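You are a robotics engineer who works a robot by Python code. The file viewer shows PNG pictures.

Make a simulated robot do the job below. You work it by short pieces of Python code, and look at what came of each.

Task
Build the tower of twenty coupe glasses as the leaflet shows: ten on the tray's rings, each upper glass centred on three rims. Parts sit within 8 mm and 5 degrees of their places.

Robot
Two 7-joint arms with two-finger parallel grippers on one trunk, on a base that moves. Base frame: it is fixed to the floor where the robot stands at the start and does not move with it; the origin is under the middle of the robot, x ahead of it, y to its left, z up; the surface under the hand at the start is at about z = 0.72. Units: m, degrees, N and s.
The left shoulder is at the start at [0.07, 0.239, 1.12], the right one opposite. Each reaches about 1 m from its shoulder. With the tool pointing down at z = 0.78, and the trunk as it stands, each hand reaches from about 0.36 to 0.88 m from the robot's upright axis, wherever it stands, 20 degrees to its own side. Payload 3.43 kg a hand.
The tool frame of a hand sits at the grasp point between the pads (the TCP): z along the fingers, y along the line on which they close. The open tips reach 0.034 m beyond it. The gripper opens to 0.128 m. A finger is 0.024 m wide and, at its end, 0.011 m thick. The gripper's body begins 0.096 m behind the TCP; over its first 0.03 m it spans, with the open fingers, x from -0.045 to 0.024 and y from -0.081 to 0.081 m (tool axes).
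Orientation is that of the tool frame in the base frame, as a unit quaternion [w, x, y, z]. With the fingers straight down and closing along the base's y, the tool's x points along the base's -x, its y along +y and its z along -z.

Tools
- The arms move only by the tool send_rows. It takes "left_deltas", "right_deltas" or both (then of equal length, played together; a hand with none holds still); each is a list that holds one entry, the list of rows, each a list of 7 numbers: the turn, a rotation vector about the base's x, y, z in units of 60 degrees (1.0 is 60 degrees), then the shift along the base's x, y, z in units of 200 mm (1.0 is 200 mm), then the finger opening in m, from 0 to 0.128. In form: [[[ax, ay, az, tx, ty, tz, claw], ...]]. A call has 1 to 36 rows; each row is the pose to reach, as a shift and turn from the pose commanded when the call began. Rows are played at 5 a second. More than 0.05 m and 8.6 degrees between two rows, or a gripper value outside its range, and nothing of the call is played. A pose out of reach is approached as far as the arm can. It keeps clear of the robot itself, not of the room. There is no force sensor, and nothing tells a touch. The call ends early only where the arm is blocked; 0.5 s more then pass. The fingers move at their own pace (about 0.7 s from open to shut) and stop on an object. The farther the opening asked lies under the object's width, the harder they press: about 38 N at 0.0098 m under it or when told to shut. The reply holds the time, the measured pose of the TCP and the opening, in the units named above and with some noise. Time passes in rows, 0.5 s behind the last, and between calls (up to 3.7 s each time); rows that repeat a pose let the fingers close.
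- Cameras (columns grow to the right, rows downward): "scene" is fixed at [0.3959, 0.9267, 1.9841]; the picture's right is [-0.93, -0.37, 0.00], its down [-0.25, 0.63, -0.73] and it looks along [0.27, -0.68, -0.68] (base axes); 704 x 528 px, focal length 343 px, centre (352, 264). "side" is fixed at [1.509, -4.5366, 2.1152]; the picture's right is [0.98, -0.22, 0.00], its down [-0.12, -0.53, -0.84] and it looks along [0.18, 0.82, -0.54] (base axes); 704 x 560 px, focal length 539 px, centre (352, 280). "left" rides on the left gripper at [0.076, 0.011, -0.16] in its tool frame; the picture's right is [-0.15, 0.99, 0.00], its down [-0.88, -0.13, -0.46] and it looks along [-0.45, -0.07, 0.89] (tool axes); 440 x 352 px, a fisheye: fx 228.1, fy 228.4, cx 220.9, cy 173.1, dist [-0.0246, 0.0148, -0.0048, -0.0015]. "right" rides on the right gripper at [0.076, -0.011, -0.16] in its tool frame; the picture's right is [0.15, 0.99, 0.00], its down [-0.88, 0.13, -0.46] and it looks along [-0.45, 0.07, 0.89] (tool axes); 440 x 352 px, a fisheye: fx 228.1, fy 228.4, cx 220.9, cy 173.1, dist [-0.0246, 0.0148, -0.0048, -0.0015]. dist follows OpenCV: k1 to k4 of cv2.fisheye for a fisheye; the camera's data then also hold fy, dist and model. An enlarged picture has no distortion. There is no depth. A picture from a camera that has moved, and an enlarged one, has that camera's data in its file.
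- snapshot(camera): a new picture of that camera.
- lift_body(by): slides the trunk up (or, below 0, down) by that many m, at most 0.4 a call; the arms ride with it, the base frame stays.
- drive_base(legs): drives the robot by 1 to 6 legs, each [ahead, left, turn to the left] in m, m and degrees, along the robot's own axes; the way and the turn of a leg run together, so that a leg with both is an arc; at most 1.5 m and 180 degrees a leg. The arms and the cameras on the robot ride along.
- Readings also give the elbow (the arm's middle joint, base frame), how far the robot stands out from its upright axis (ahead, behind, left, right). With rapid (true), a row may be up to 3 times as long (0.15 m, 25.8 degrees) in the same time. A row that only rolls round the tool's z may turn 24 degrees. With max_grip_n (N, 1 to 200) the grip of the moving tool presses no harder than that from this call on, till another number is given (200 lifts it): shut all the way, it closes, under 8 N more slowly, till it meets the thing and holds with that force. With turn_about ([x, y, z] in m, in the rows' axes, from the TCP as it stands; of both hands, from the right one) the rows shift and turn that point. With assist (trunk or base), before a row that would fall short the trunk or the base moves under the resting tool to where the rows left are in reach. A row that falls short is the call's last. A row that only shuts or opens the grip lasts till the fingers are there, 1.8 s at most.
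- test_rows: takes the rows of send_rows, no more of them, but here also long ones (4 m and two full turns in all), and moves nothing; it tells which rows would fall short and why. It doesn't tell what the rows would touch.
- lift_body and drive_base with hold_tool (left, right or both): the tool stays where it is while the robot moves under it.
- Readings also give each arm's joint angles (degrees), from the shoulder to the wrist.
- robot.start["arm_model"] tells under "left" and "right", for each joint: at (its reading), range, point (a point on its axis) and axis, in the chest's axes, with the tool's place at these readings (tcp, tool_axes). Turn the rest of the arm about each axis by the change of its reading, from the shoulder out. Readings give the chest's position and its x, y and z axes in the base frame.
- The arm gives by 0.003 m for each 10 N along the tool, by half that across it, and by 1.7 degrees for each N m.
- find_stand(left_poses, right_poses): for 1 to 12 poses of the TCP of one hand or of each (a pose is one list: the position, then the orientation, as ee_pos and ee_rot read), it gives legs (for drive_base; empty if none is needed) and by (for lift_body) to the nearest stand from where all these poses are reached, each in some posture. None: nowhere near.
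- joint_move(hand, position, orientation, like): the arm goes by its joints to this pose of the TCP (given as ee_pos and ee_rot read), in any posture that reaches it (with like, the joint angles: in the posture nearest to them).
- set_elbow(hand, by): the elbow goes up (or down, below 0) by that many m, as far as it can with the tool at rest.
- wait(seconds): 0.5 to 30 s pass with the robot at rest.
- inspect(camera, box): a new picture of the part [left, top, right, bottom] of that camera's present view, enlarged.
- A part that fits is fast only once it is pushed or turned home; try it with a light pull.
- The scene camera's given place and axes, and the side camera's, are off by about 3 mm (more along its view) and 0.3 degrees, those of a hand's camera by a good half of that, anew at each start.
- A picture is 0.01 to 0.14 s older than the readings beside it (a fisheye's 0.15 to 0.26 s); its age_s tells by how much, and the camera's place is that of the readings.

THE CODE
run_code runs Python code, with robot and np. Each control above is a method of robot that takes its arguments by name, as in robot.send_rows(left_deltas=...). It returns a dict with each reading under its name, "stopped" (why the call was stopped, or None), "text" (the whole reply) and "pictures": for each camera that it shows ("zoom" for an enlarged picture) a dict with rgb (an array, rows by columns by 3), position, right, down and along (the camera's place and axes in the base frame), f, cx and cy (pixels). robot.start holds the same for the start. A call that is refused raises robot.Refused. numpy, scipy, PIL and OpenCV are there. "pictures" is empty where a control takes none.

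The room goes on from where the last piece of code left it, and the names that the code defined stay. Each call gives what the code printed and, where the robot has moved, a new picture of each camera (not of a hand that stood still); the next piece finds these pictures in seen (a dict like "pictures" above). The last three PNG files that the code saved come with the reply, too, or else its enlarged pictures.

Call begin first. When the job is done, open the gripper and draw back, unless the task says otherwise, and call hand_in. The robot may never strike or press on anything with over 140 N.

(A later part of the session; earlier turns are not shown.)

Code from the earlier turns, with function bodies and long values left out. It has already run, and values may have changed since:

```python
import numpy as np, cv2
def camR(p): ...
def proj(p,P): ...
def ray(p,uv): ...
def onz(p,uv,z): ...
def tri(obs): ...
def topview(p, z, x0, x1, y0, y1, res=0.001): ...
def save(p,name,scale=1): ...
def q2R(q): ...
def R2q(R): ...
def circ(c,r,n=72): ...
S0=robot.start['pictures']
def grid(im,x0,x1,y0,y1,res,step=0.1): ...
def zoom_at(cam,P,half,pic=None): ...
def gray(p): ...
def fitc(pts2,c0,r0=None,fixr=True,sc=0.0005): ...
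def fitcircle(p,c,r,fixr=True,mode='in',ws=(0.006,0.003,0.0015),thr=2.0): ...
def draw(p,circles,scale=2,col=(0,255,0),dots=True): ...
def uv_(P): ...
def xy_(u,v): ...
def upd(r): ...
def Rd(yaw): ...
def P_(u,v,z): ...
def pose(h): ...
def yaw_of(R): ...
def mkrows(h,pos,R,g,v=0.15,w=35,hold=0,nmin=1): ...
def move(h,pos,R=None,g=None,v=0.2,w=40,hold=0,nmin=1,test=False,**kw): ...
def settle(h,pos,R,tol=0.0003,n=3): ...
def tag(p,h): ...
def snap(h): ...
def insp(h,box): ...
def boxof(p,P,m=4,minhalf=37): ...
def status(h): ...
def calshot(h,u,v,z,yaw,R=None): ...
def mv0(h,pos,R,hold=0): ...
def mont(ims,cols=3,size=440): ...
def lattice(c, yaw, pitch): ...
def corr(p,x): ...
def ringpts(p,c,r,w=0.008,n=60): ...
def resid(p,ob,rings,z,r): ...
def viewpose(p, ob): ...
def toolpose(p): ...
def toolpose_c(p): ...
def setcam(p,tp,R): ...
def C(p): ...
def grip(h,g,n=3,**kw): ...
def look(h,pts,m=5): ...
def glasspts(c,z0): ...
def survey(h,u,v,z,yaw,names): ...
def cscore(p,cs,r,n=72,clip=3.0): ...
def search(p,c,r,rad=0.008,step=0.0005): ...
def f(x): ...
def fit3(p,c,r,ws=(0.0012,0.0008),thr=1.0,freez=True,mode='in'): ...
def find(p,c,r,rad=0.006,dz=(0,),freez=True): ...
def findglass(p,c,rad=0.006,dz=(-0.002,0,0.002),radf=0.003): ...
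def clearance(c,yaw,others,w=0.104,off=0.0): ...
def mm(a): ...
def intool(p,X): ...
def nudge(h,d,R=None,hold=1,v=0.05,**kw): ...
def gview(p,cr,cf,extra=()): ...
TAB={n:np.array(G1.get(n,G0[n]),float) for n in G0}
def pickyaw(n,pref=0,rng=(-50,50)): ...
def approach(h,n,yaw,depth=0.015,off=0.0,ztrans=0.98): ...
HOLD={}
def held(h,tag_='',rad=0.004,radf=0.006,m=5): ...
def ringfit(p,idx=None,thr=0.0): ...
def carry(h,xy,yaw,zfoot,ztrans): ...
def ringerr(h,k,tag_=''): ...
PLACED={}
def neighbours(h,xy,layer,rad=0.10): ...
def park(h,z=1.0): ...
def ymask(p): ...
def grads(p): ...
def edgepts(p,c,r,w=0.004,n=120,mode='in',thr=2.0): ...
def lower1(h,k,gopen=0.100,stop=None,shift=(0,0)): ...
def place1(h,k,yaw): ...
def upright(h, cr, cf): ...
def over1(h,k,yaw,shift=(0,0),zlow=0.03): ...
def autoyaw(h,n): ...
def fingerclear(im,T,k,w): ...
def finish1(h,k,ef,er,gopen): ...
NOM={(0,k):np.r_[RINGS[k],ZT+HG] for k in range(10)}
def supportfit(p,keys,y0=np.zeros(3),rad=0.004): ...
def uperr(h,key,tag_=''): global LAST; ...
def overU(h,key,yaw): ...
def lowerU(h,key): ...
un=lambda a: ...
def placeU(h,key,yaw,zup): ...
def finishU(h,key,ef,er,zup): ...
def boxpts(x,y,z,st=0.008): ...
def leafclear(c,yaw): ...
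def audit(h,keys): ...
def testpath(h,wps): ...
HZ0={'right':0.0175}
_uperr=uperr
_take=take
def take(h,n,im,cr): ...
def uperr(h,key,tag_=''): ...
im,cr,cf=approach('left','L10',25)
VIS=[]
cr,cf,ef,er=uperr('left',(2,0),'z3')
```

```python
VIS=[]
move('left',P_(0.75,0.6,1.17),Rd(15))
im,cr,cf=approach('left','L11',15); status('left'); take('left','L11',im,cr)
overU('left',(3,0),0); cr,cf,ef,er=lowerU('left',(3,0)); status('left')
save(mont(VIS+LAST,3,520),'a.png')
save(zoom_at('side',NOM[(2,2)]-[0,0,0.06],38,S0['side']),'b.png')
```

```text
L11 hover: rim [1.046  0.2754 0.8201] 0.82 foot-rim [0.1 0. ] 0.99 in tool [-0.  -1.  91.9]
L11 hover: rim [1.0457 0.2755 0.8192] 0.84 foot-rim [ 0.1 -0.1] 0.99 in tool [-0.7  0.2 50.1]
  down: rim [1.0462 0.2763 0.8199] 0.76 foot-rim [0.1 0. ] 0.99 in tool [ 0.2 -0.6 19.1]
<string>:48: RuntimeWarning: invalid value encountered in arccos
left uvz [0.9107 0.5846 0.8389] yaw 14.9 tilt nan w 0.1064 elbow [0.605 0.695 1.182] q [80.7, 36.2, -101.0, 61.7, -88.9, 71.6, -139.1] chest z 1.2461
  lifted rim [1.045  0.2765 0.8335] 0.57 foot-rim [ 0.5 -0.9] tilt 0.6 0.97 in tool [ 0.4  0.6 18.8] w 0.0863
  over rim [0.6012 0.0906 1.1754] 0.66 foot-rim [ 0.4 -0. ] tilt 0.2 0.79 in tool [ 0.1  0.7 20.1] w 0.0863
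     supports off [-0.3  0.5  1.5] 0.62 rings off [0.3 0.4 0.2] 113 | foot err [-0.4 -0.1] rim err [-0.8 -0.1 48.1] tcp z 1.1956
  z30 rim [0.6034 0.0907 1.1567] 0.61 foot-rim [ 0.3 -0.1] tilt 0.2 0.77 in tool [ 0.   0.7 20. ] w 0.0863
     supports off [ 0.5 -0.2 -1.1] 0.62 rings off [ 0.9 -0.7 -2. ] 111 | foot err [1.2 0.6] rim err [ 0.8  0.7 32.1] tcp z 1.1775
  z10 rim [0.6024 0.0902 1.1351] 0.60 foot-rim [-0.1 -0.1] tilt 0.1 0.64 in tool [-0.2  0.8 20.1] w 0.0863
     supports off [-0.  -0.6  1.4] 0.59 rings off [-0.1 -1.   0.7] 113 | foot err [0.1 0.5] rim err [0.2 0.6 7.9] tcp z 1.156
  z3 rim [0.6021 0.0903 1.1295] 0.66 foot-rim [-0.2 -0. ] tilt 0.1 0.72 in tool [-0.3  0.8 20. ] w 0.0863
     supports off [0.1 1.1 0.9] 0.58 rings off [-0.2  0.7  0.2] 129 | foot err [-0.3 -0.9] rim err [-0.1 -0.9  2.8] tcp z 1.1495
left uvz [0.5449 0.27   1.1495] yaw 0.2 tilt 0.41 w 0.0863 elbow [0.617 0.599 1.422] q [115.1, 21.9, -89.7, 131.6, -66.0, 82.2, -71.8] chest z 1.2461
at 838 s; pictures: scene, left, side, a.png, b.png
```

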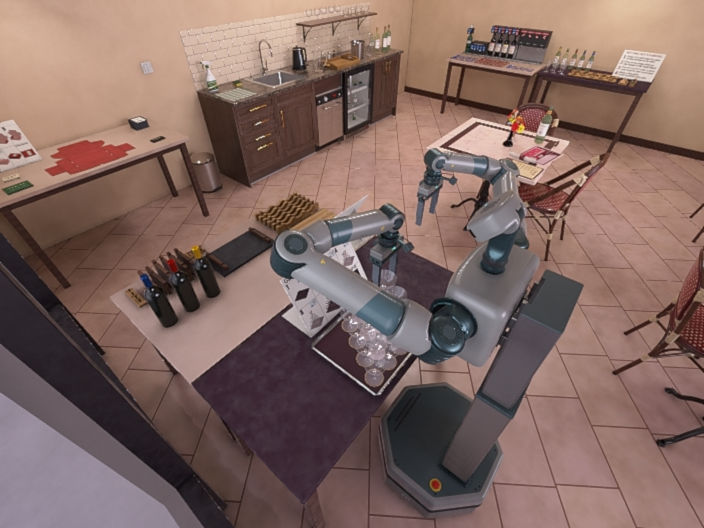

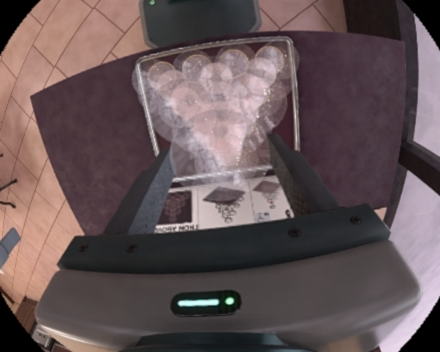

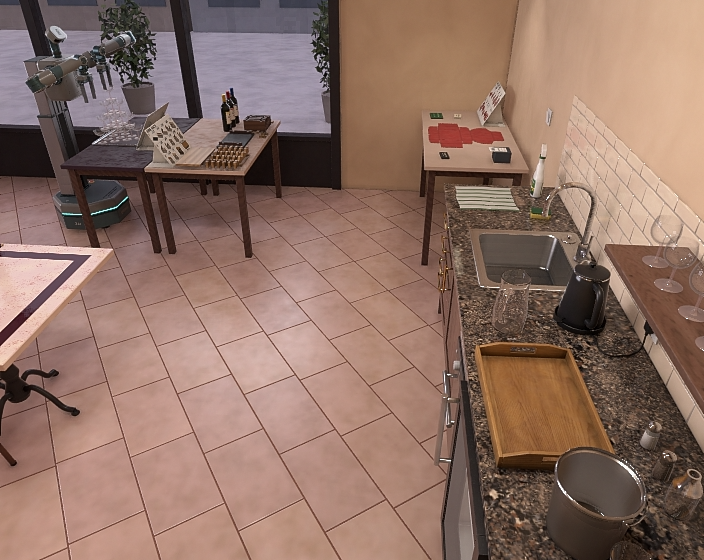

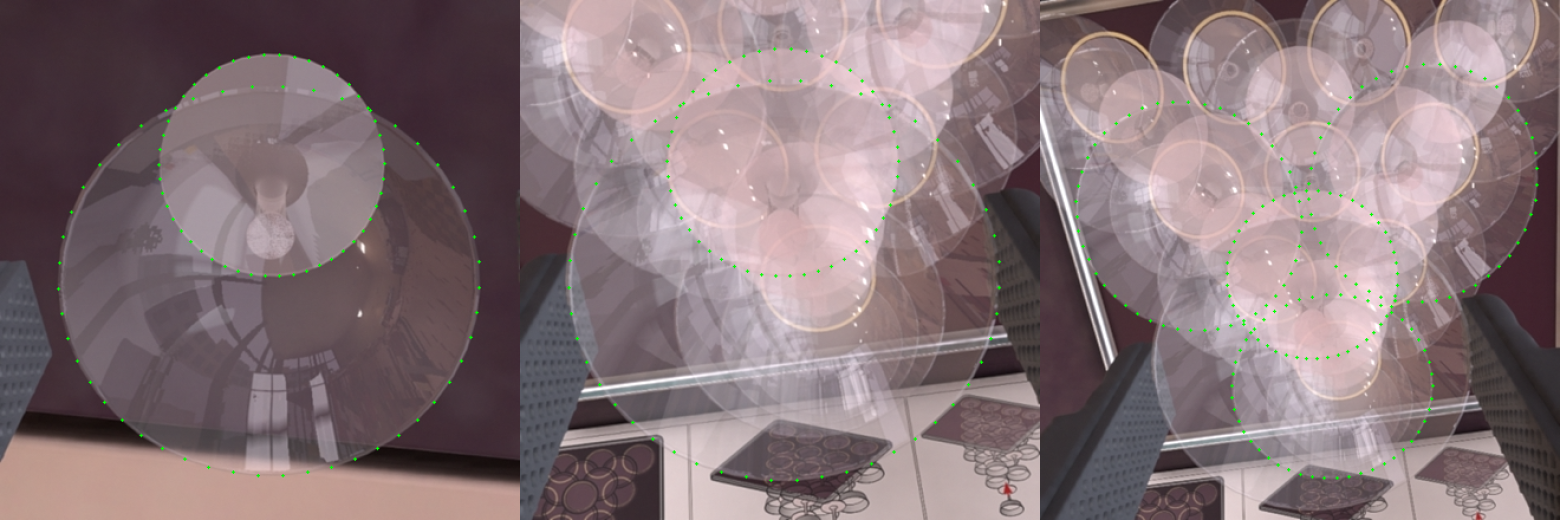

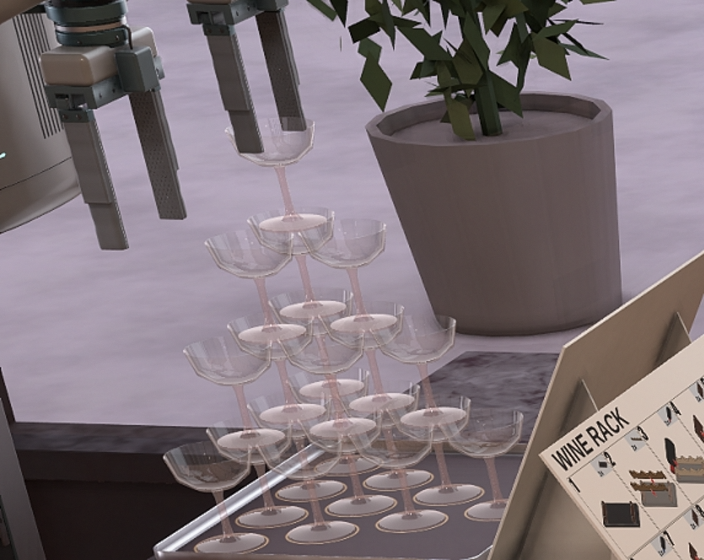

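```python
VIS=[]; HZ0['left']=0.0194
cr,cf,ef,er=uperr('left',(3,0),'z3')
finishU('left',(3,0),ef,er,1.24)
save(mont(VIS,2,600),'a.png')
save(zoom_at('side',NOM[(2,2)]-[0,0,0.06],38,S0['side']),'b.png')
```

```text
z3 rim [0.6021 0.0903 1.1295] 0.65 foot-rim [-0.2 -0. ] tilt 0.1 0.70 in tool [-0.3  0.8 20.1] w 0.0863
     supports off [0.1 1.1 0.9] 0.57 rings off [-0.2  0.7  0.3] 113 | foot err [-0.4 -1. ] rim err [-0.1 -0.9  2.8] tcp z 1.1495
  touch rim [0.6018 0.0901 1.1256] 0.61 foot-rim [-0.3 -0.1] tilt 0.2 0.65 in tool [-0.3  0.8 19.9] w 0.0863
     supports off [-0.7 -0.5  0.8] 0.57 rings off [-0.8 -1.  -0. ] 132 | foot err [-0.   0.3] rim err [ 0.3  0.4 -0.9] tcp z 1.1462
  released rim [0.6016 0.0903 1.1259] 0.56 foot-rim [-0.1 -0.4] tilt 0.2 0.60 in tool [-0.   0.5 20. ] w 0.1019
     supports off [-0.6 -0.6  0.7] 0.56 rings off [-0.7 -1.2 -0. ] 122 | foot err [-0.   0.3] rim err [ 0.1  0.7 -0.6] tcp z 1.1465
left uvz [0.5461 0.2712 1.2398] yaw 0.1 tilt 0.41 w 0.1019 elbow [0.589 0.607 1.466] q [122.2, 22.9, -83.4, 124.0, -54.6, 89.0, -77.5] chest z 1.2459
at 844 s; pictures: scene, left, side, a.png, b.png
```

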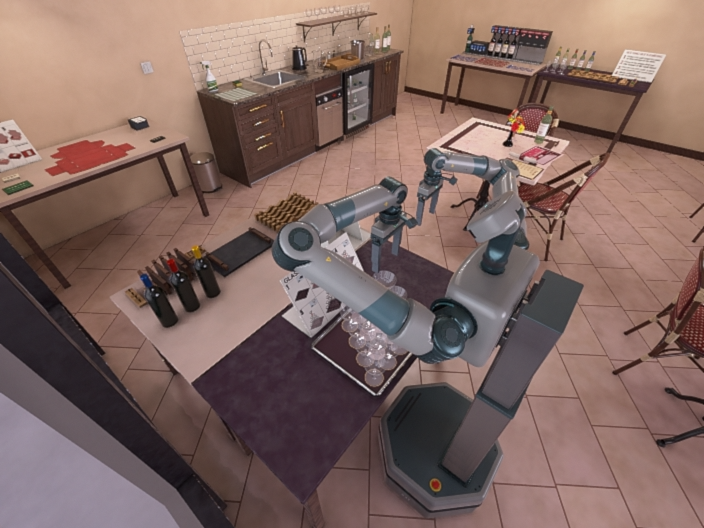

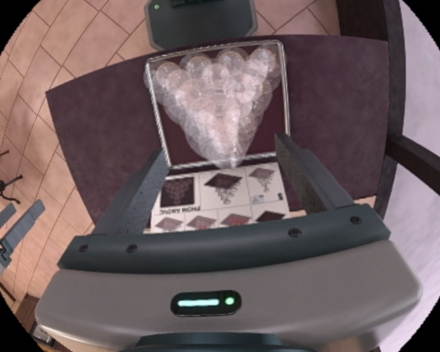

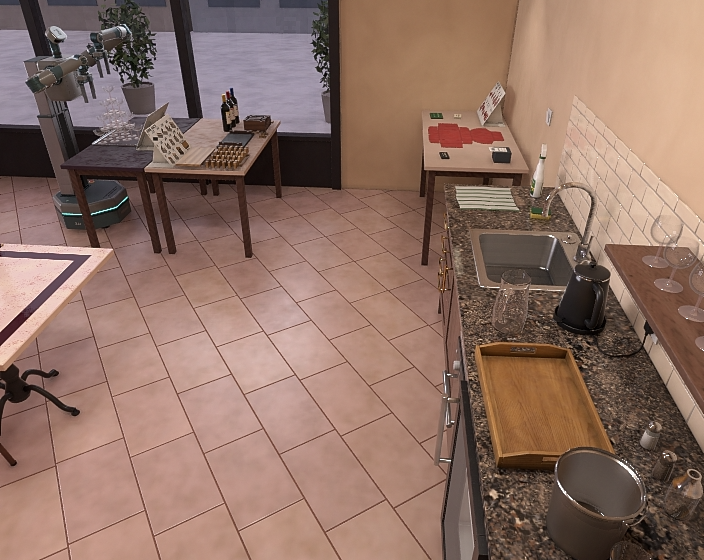

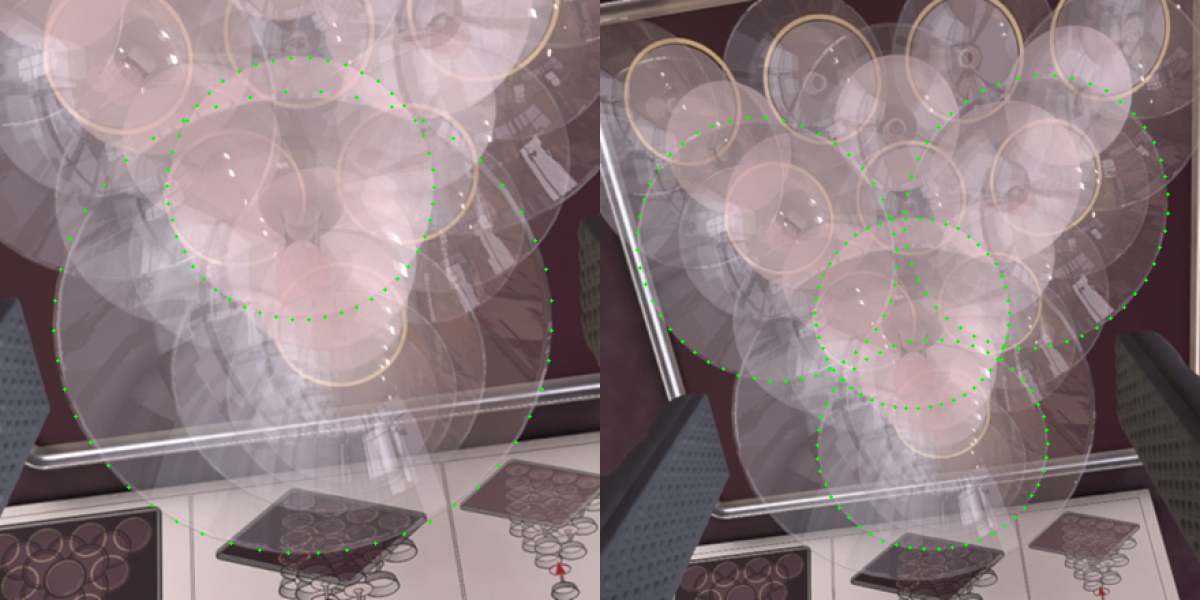

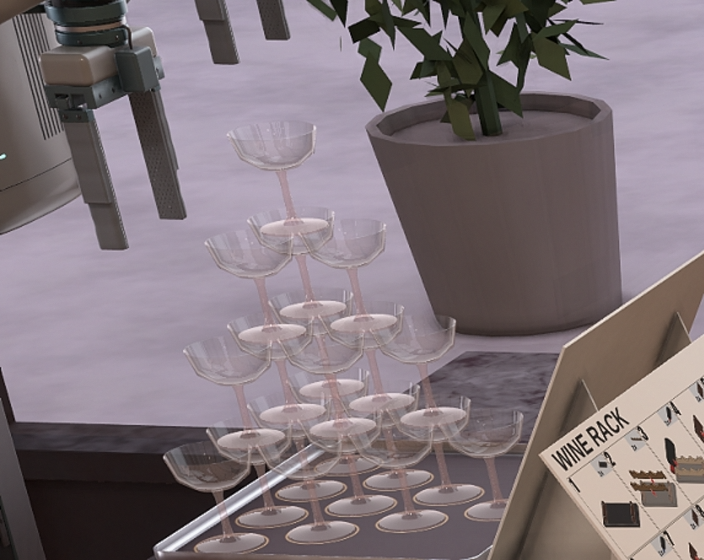

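```python
move('left',P_(0.61,0.28,1.24),Rd(0),g=0.128,v=0.1); upd(robot.wait(seconds=0.6))
a=audit('left',sorted(PLACED))
move('left',P_(0.62,0.63,1.24),Rd(0),v=0.15); grip('right',0.128)
r=upd(robot.drive_base(legs=[[-0.14,0,0]]))
upd(robot.wait(seconds=10)); status('left'); status('right')
save(a,'a.png')
save(zoom_at('side',NOM[(2,2)]-[0,0,0.09],38,S0['side']),'b.png')
save(zoom_at('scene',NOM[(1,3)]-[0,0,0.03],75,S0['scene']),'c.png')
```

```text
ring off [0.5 0.7 0.3] 117
(0, 0) rim err [-0.1  0.3] 0.61 foot err [-0.2  0.3] 0.26 stored [-0.3  0.2 -0.2]
(0, 1) rim err [ 0.4 -0.1] 0.71 foot err [ 0.  -0.1] 0.33 stored [ 0.1 -0.2 -0.2]
(0, 2) rim err [0.5 0.5] 0.60 foot err [0.1 0.1] 0.36 stored [ 0.1  0.  -0.2]
(0, 3) rim err [-0.  -0.4] 0.62 foot err [ 3.7 -1.4] 0.27 stored [-0.2 -0.5 -0.2]
(0, 4) rim err [ 0.6 -0.2] 0.70 foot err [ 2.3 -2.9] 0.24 stored [ 0.2 -0.3 -0.2]
(0, 5) rim err [ 2.7 -3.3] 0.24 foot err [ 3.5 -0.7] 0.22 stored [ 0.9 -0.6 -0.2]
(0, 6) rim err [-0.2  0.8] 0.62 foot err [-0.3  0.7] 0.45 stored [-0.5  0.6 -0.2]
(0, 7) rim err [ 0.6 -0.1] 0.60 foot err [ 0.4 -0.3] 0.24 stored [ 0.1 -0.  -0.2]
(0, 8) rim err [0.6 0.5] 0.61 foot err [-0.9  3.5] 0.23 stored [ 0.3  0.6 -0.7]
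(0, 9) rim err [ 0.8 -0.2] 0.69 foot err [-4.  -0.9] 0.24 stored [ 0.   0.  -0.7]
(1, 0) rim err [0.8 1. ] 0.70 foot err [0.7 0.7] 0.90 stored [ 0.7  0.6 -0.4]
(1, 1) rim err [0.8 0. ] 0.53 foot err [ 0.7 -0.2] 0.84 stored [ 0.3 -0.1 -0.2]
(1, 2) rim err [-0.8 -1.1] 0.65 foot err [-0.8 -1.2] 0.87 stored [-0.3 -0.4 -0.4]
(1, 3) rim err [0.8 0.4] 0.59 foot err [0.7 0.2] 0.90 stored [ 0.4  0.1 -0.3]
(1, 4) rim err [ 0.3 -0.1] 0.66 foot err [ 0.2 -0.2] 0.89 stored [-0.1 -0.3 -0.3]
(1, 5) rim err [0.7 0.3] 0.72 foot err [0.7 0.2] 0.84 stored [ 0.4  0.3 -0.6]
(2, 0) rim err [-0.   0.3] 0.55 foot err [-0.1 -0.1] 0.89 stored [-0.1 -0.3 -0.5]
(2, 1) rim err [-0.7  0.5] 0.64 foot err [-0.8  0.3] 0.85 stored [-0.6  0.8 -0.3]
(2, 2) rim err [-0.6  0.7] 0.59 foot err [-0.5  0.5] 0.84 stored [-0.9  0.5 -0.4]
(3, 0) rim err [0.4 0.7] 0.72 foot err [-0.1  0.6] 0.86 stored [ 0.1  0.7 -0.6]
left uvz [0.4789 0.6276 1.2397] yaw 0.1 tilt 0.51 w 0.1283 elbow [0.269 0.856 1.332] q [116.4, 69.0, -83.1, 116.7, -65.8, 112.5, -126.7] chest z 1.2478
right uvz [ 0.4774 -0.1403  1.1612] yaw -0.3 tilt 0.26 w 0.1279 elbow [ 0.278 -0.399  1.298] q [103.8, 69.0, -79.6, 125.1, -72.5, 105.7, -120.9] chest z 1.2478
at 864 s; pictures: scene, right, left, side, a.png, b.png, c.png
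```

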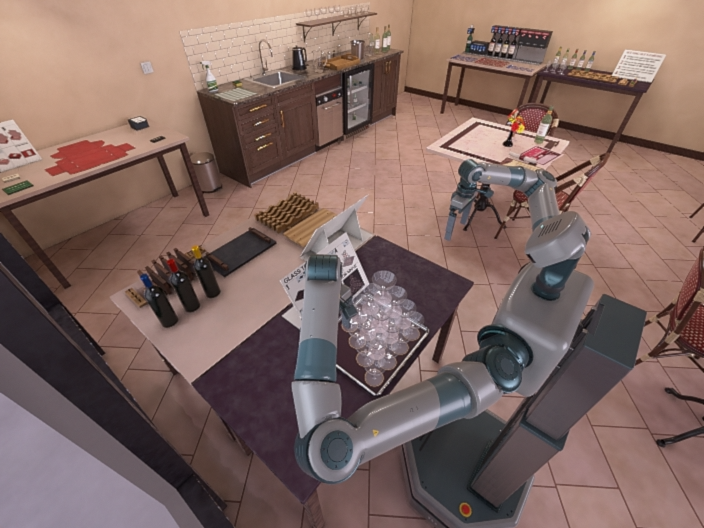

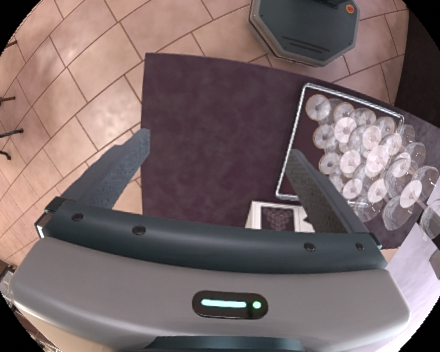

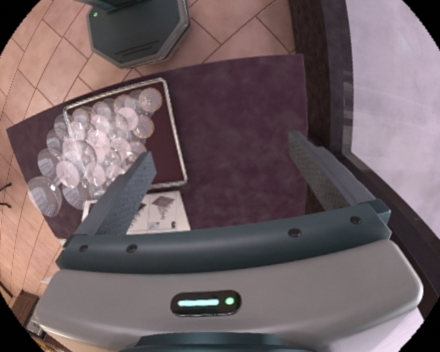

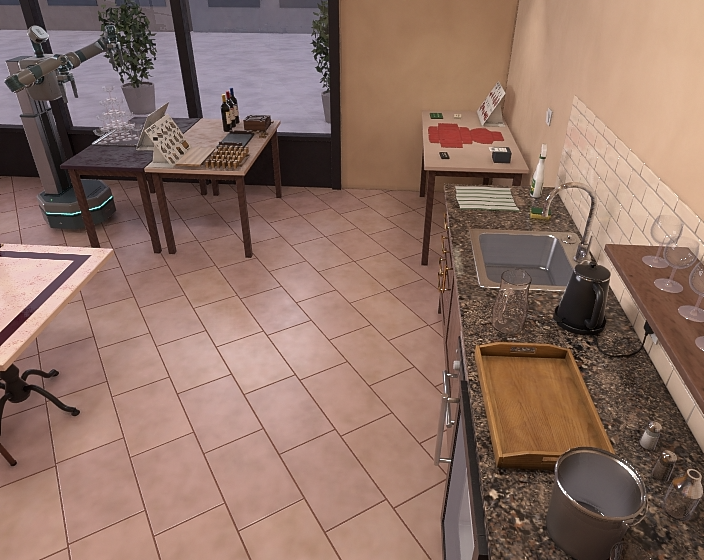

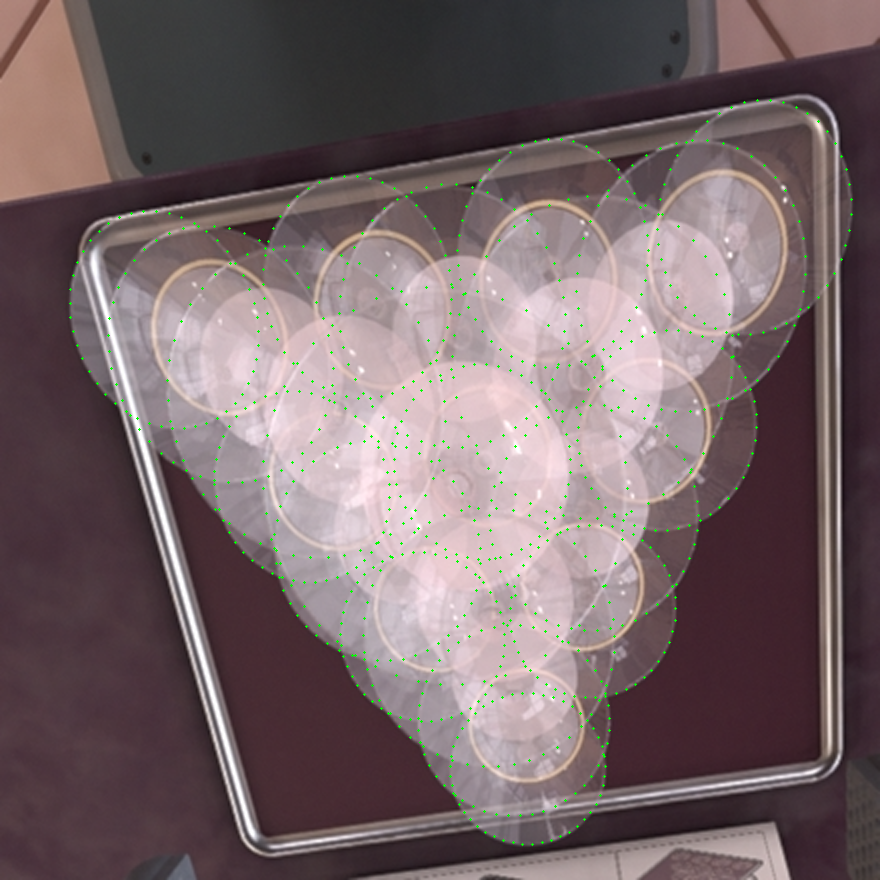

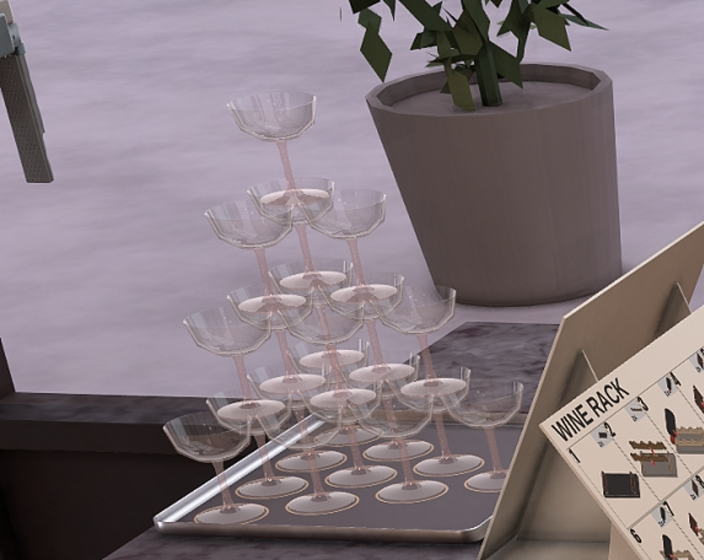

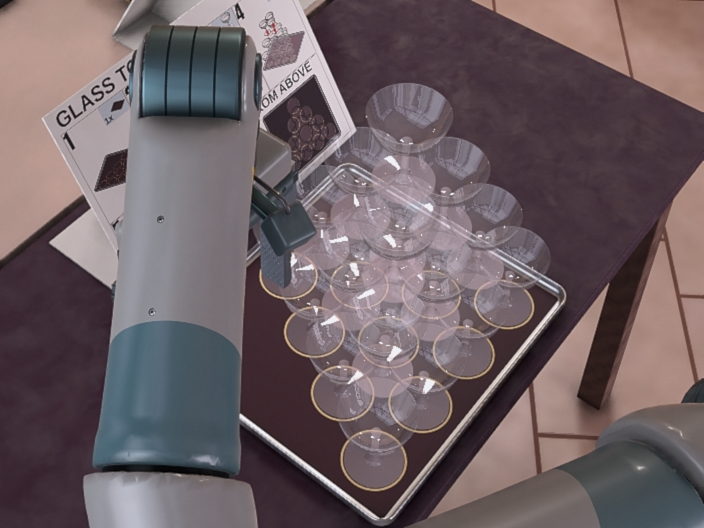

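Request:
hand_in()

```text
Handed in.
```

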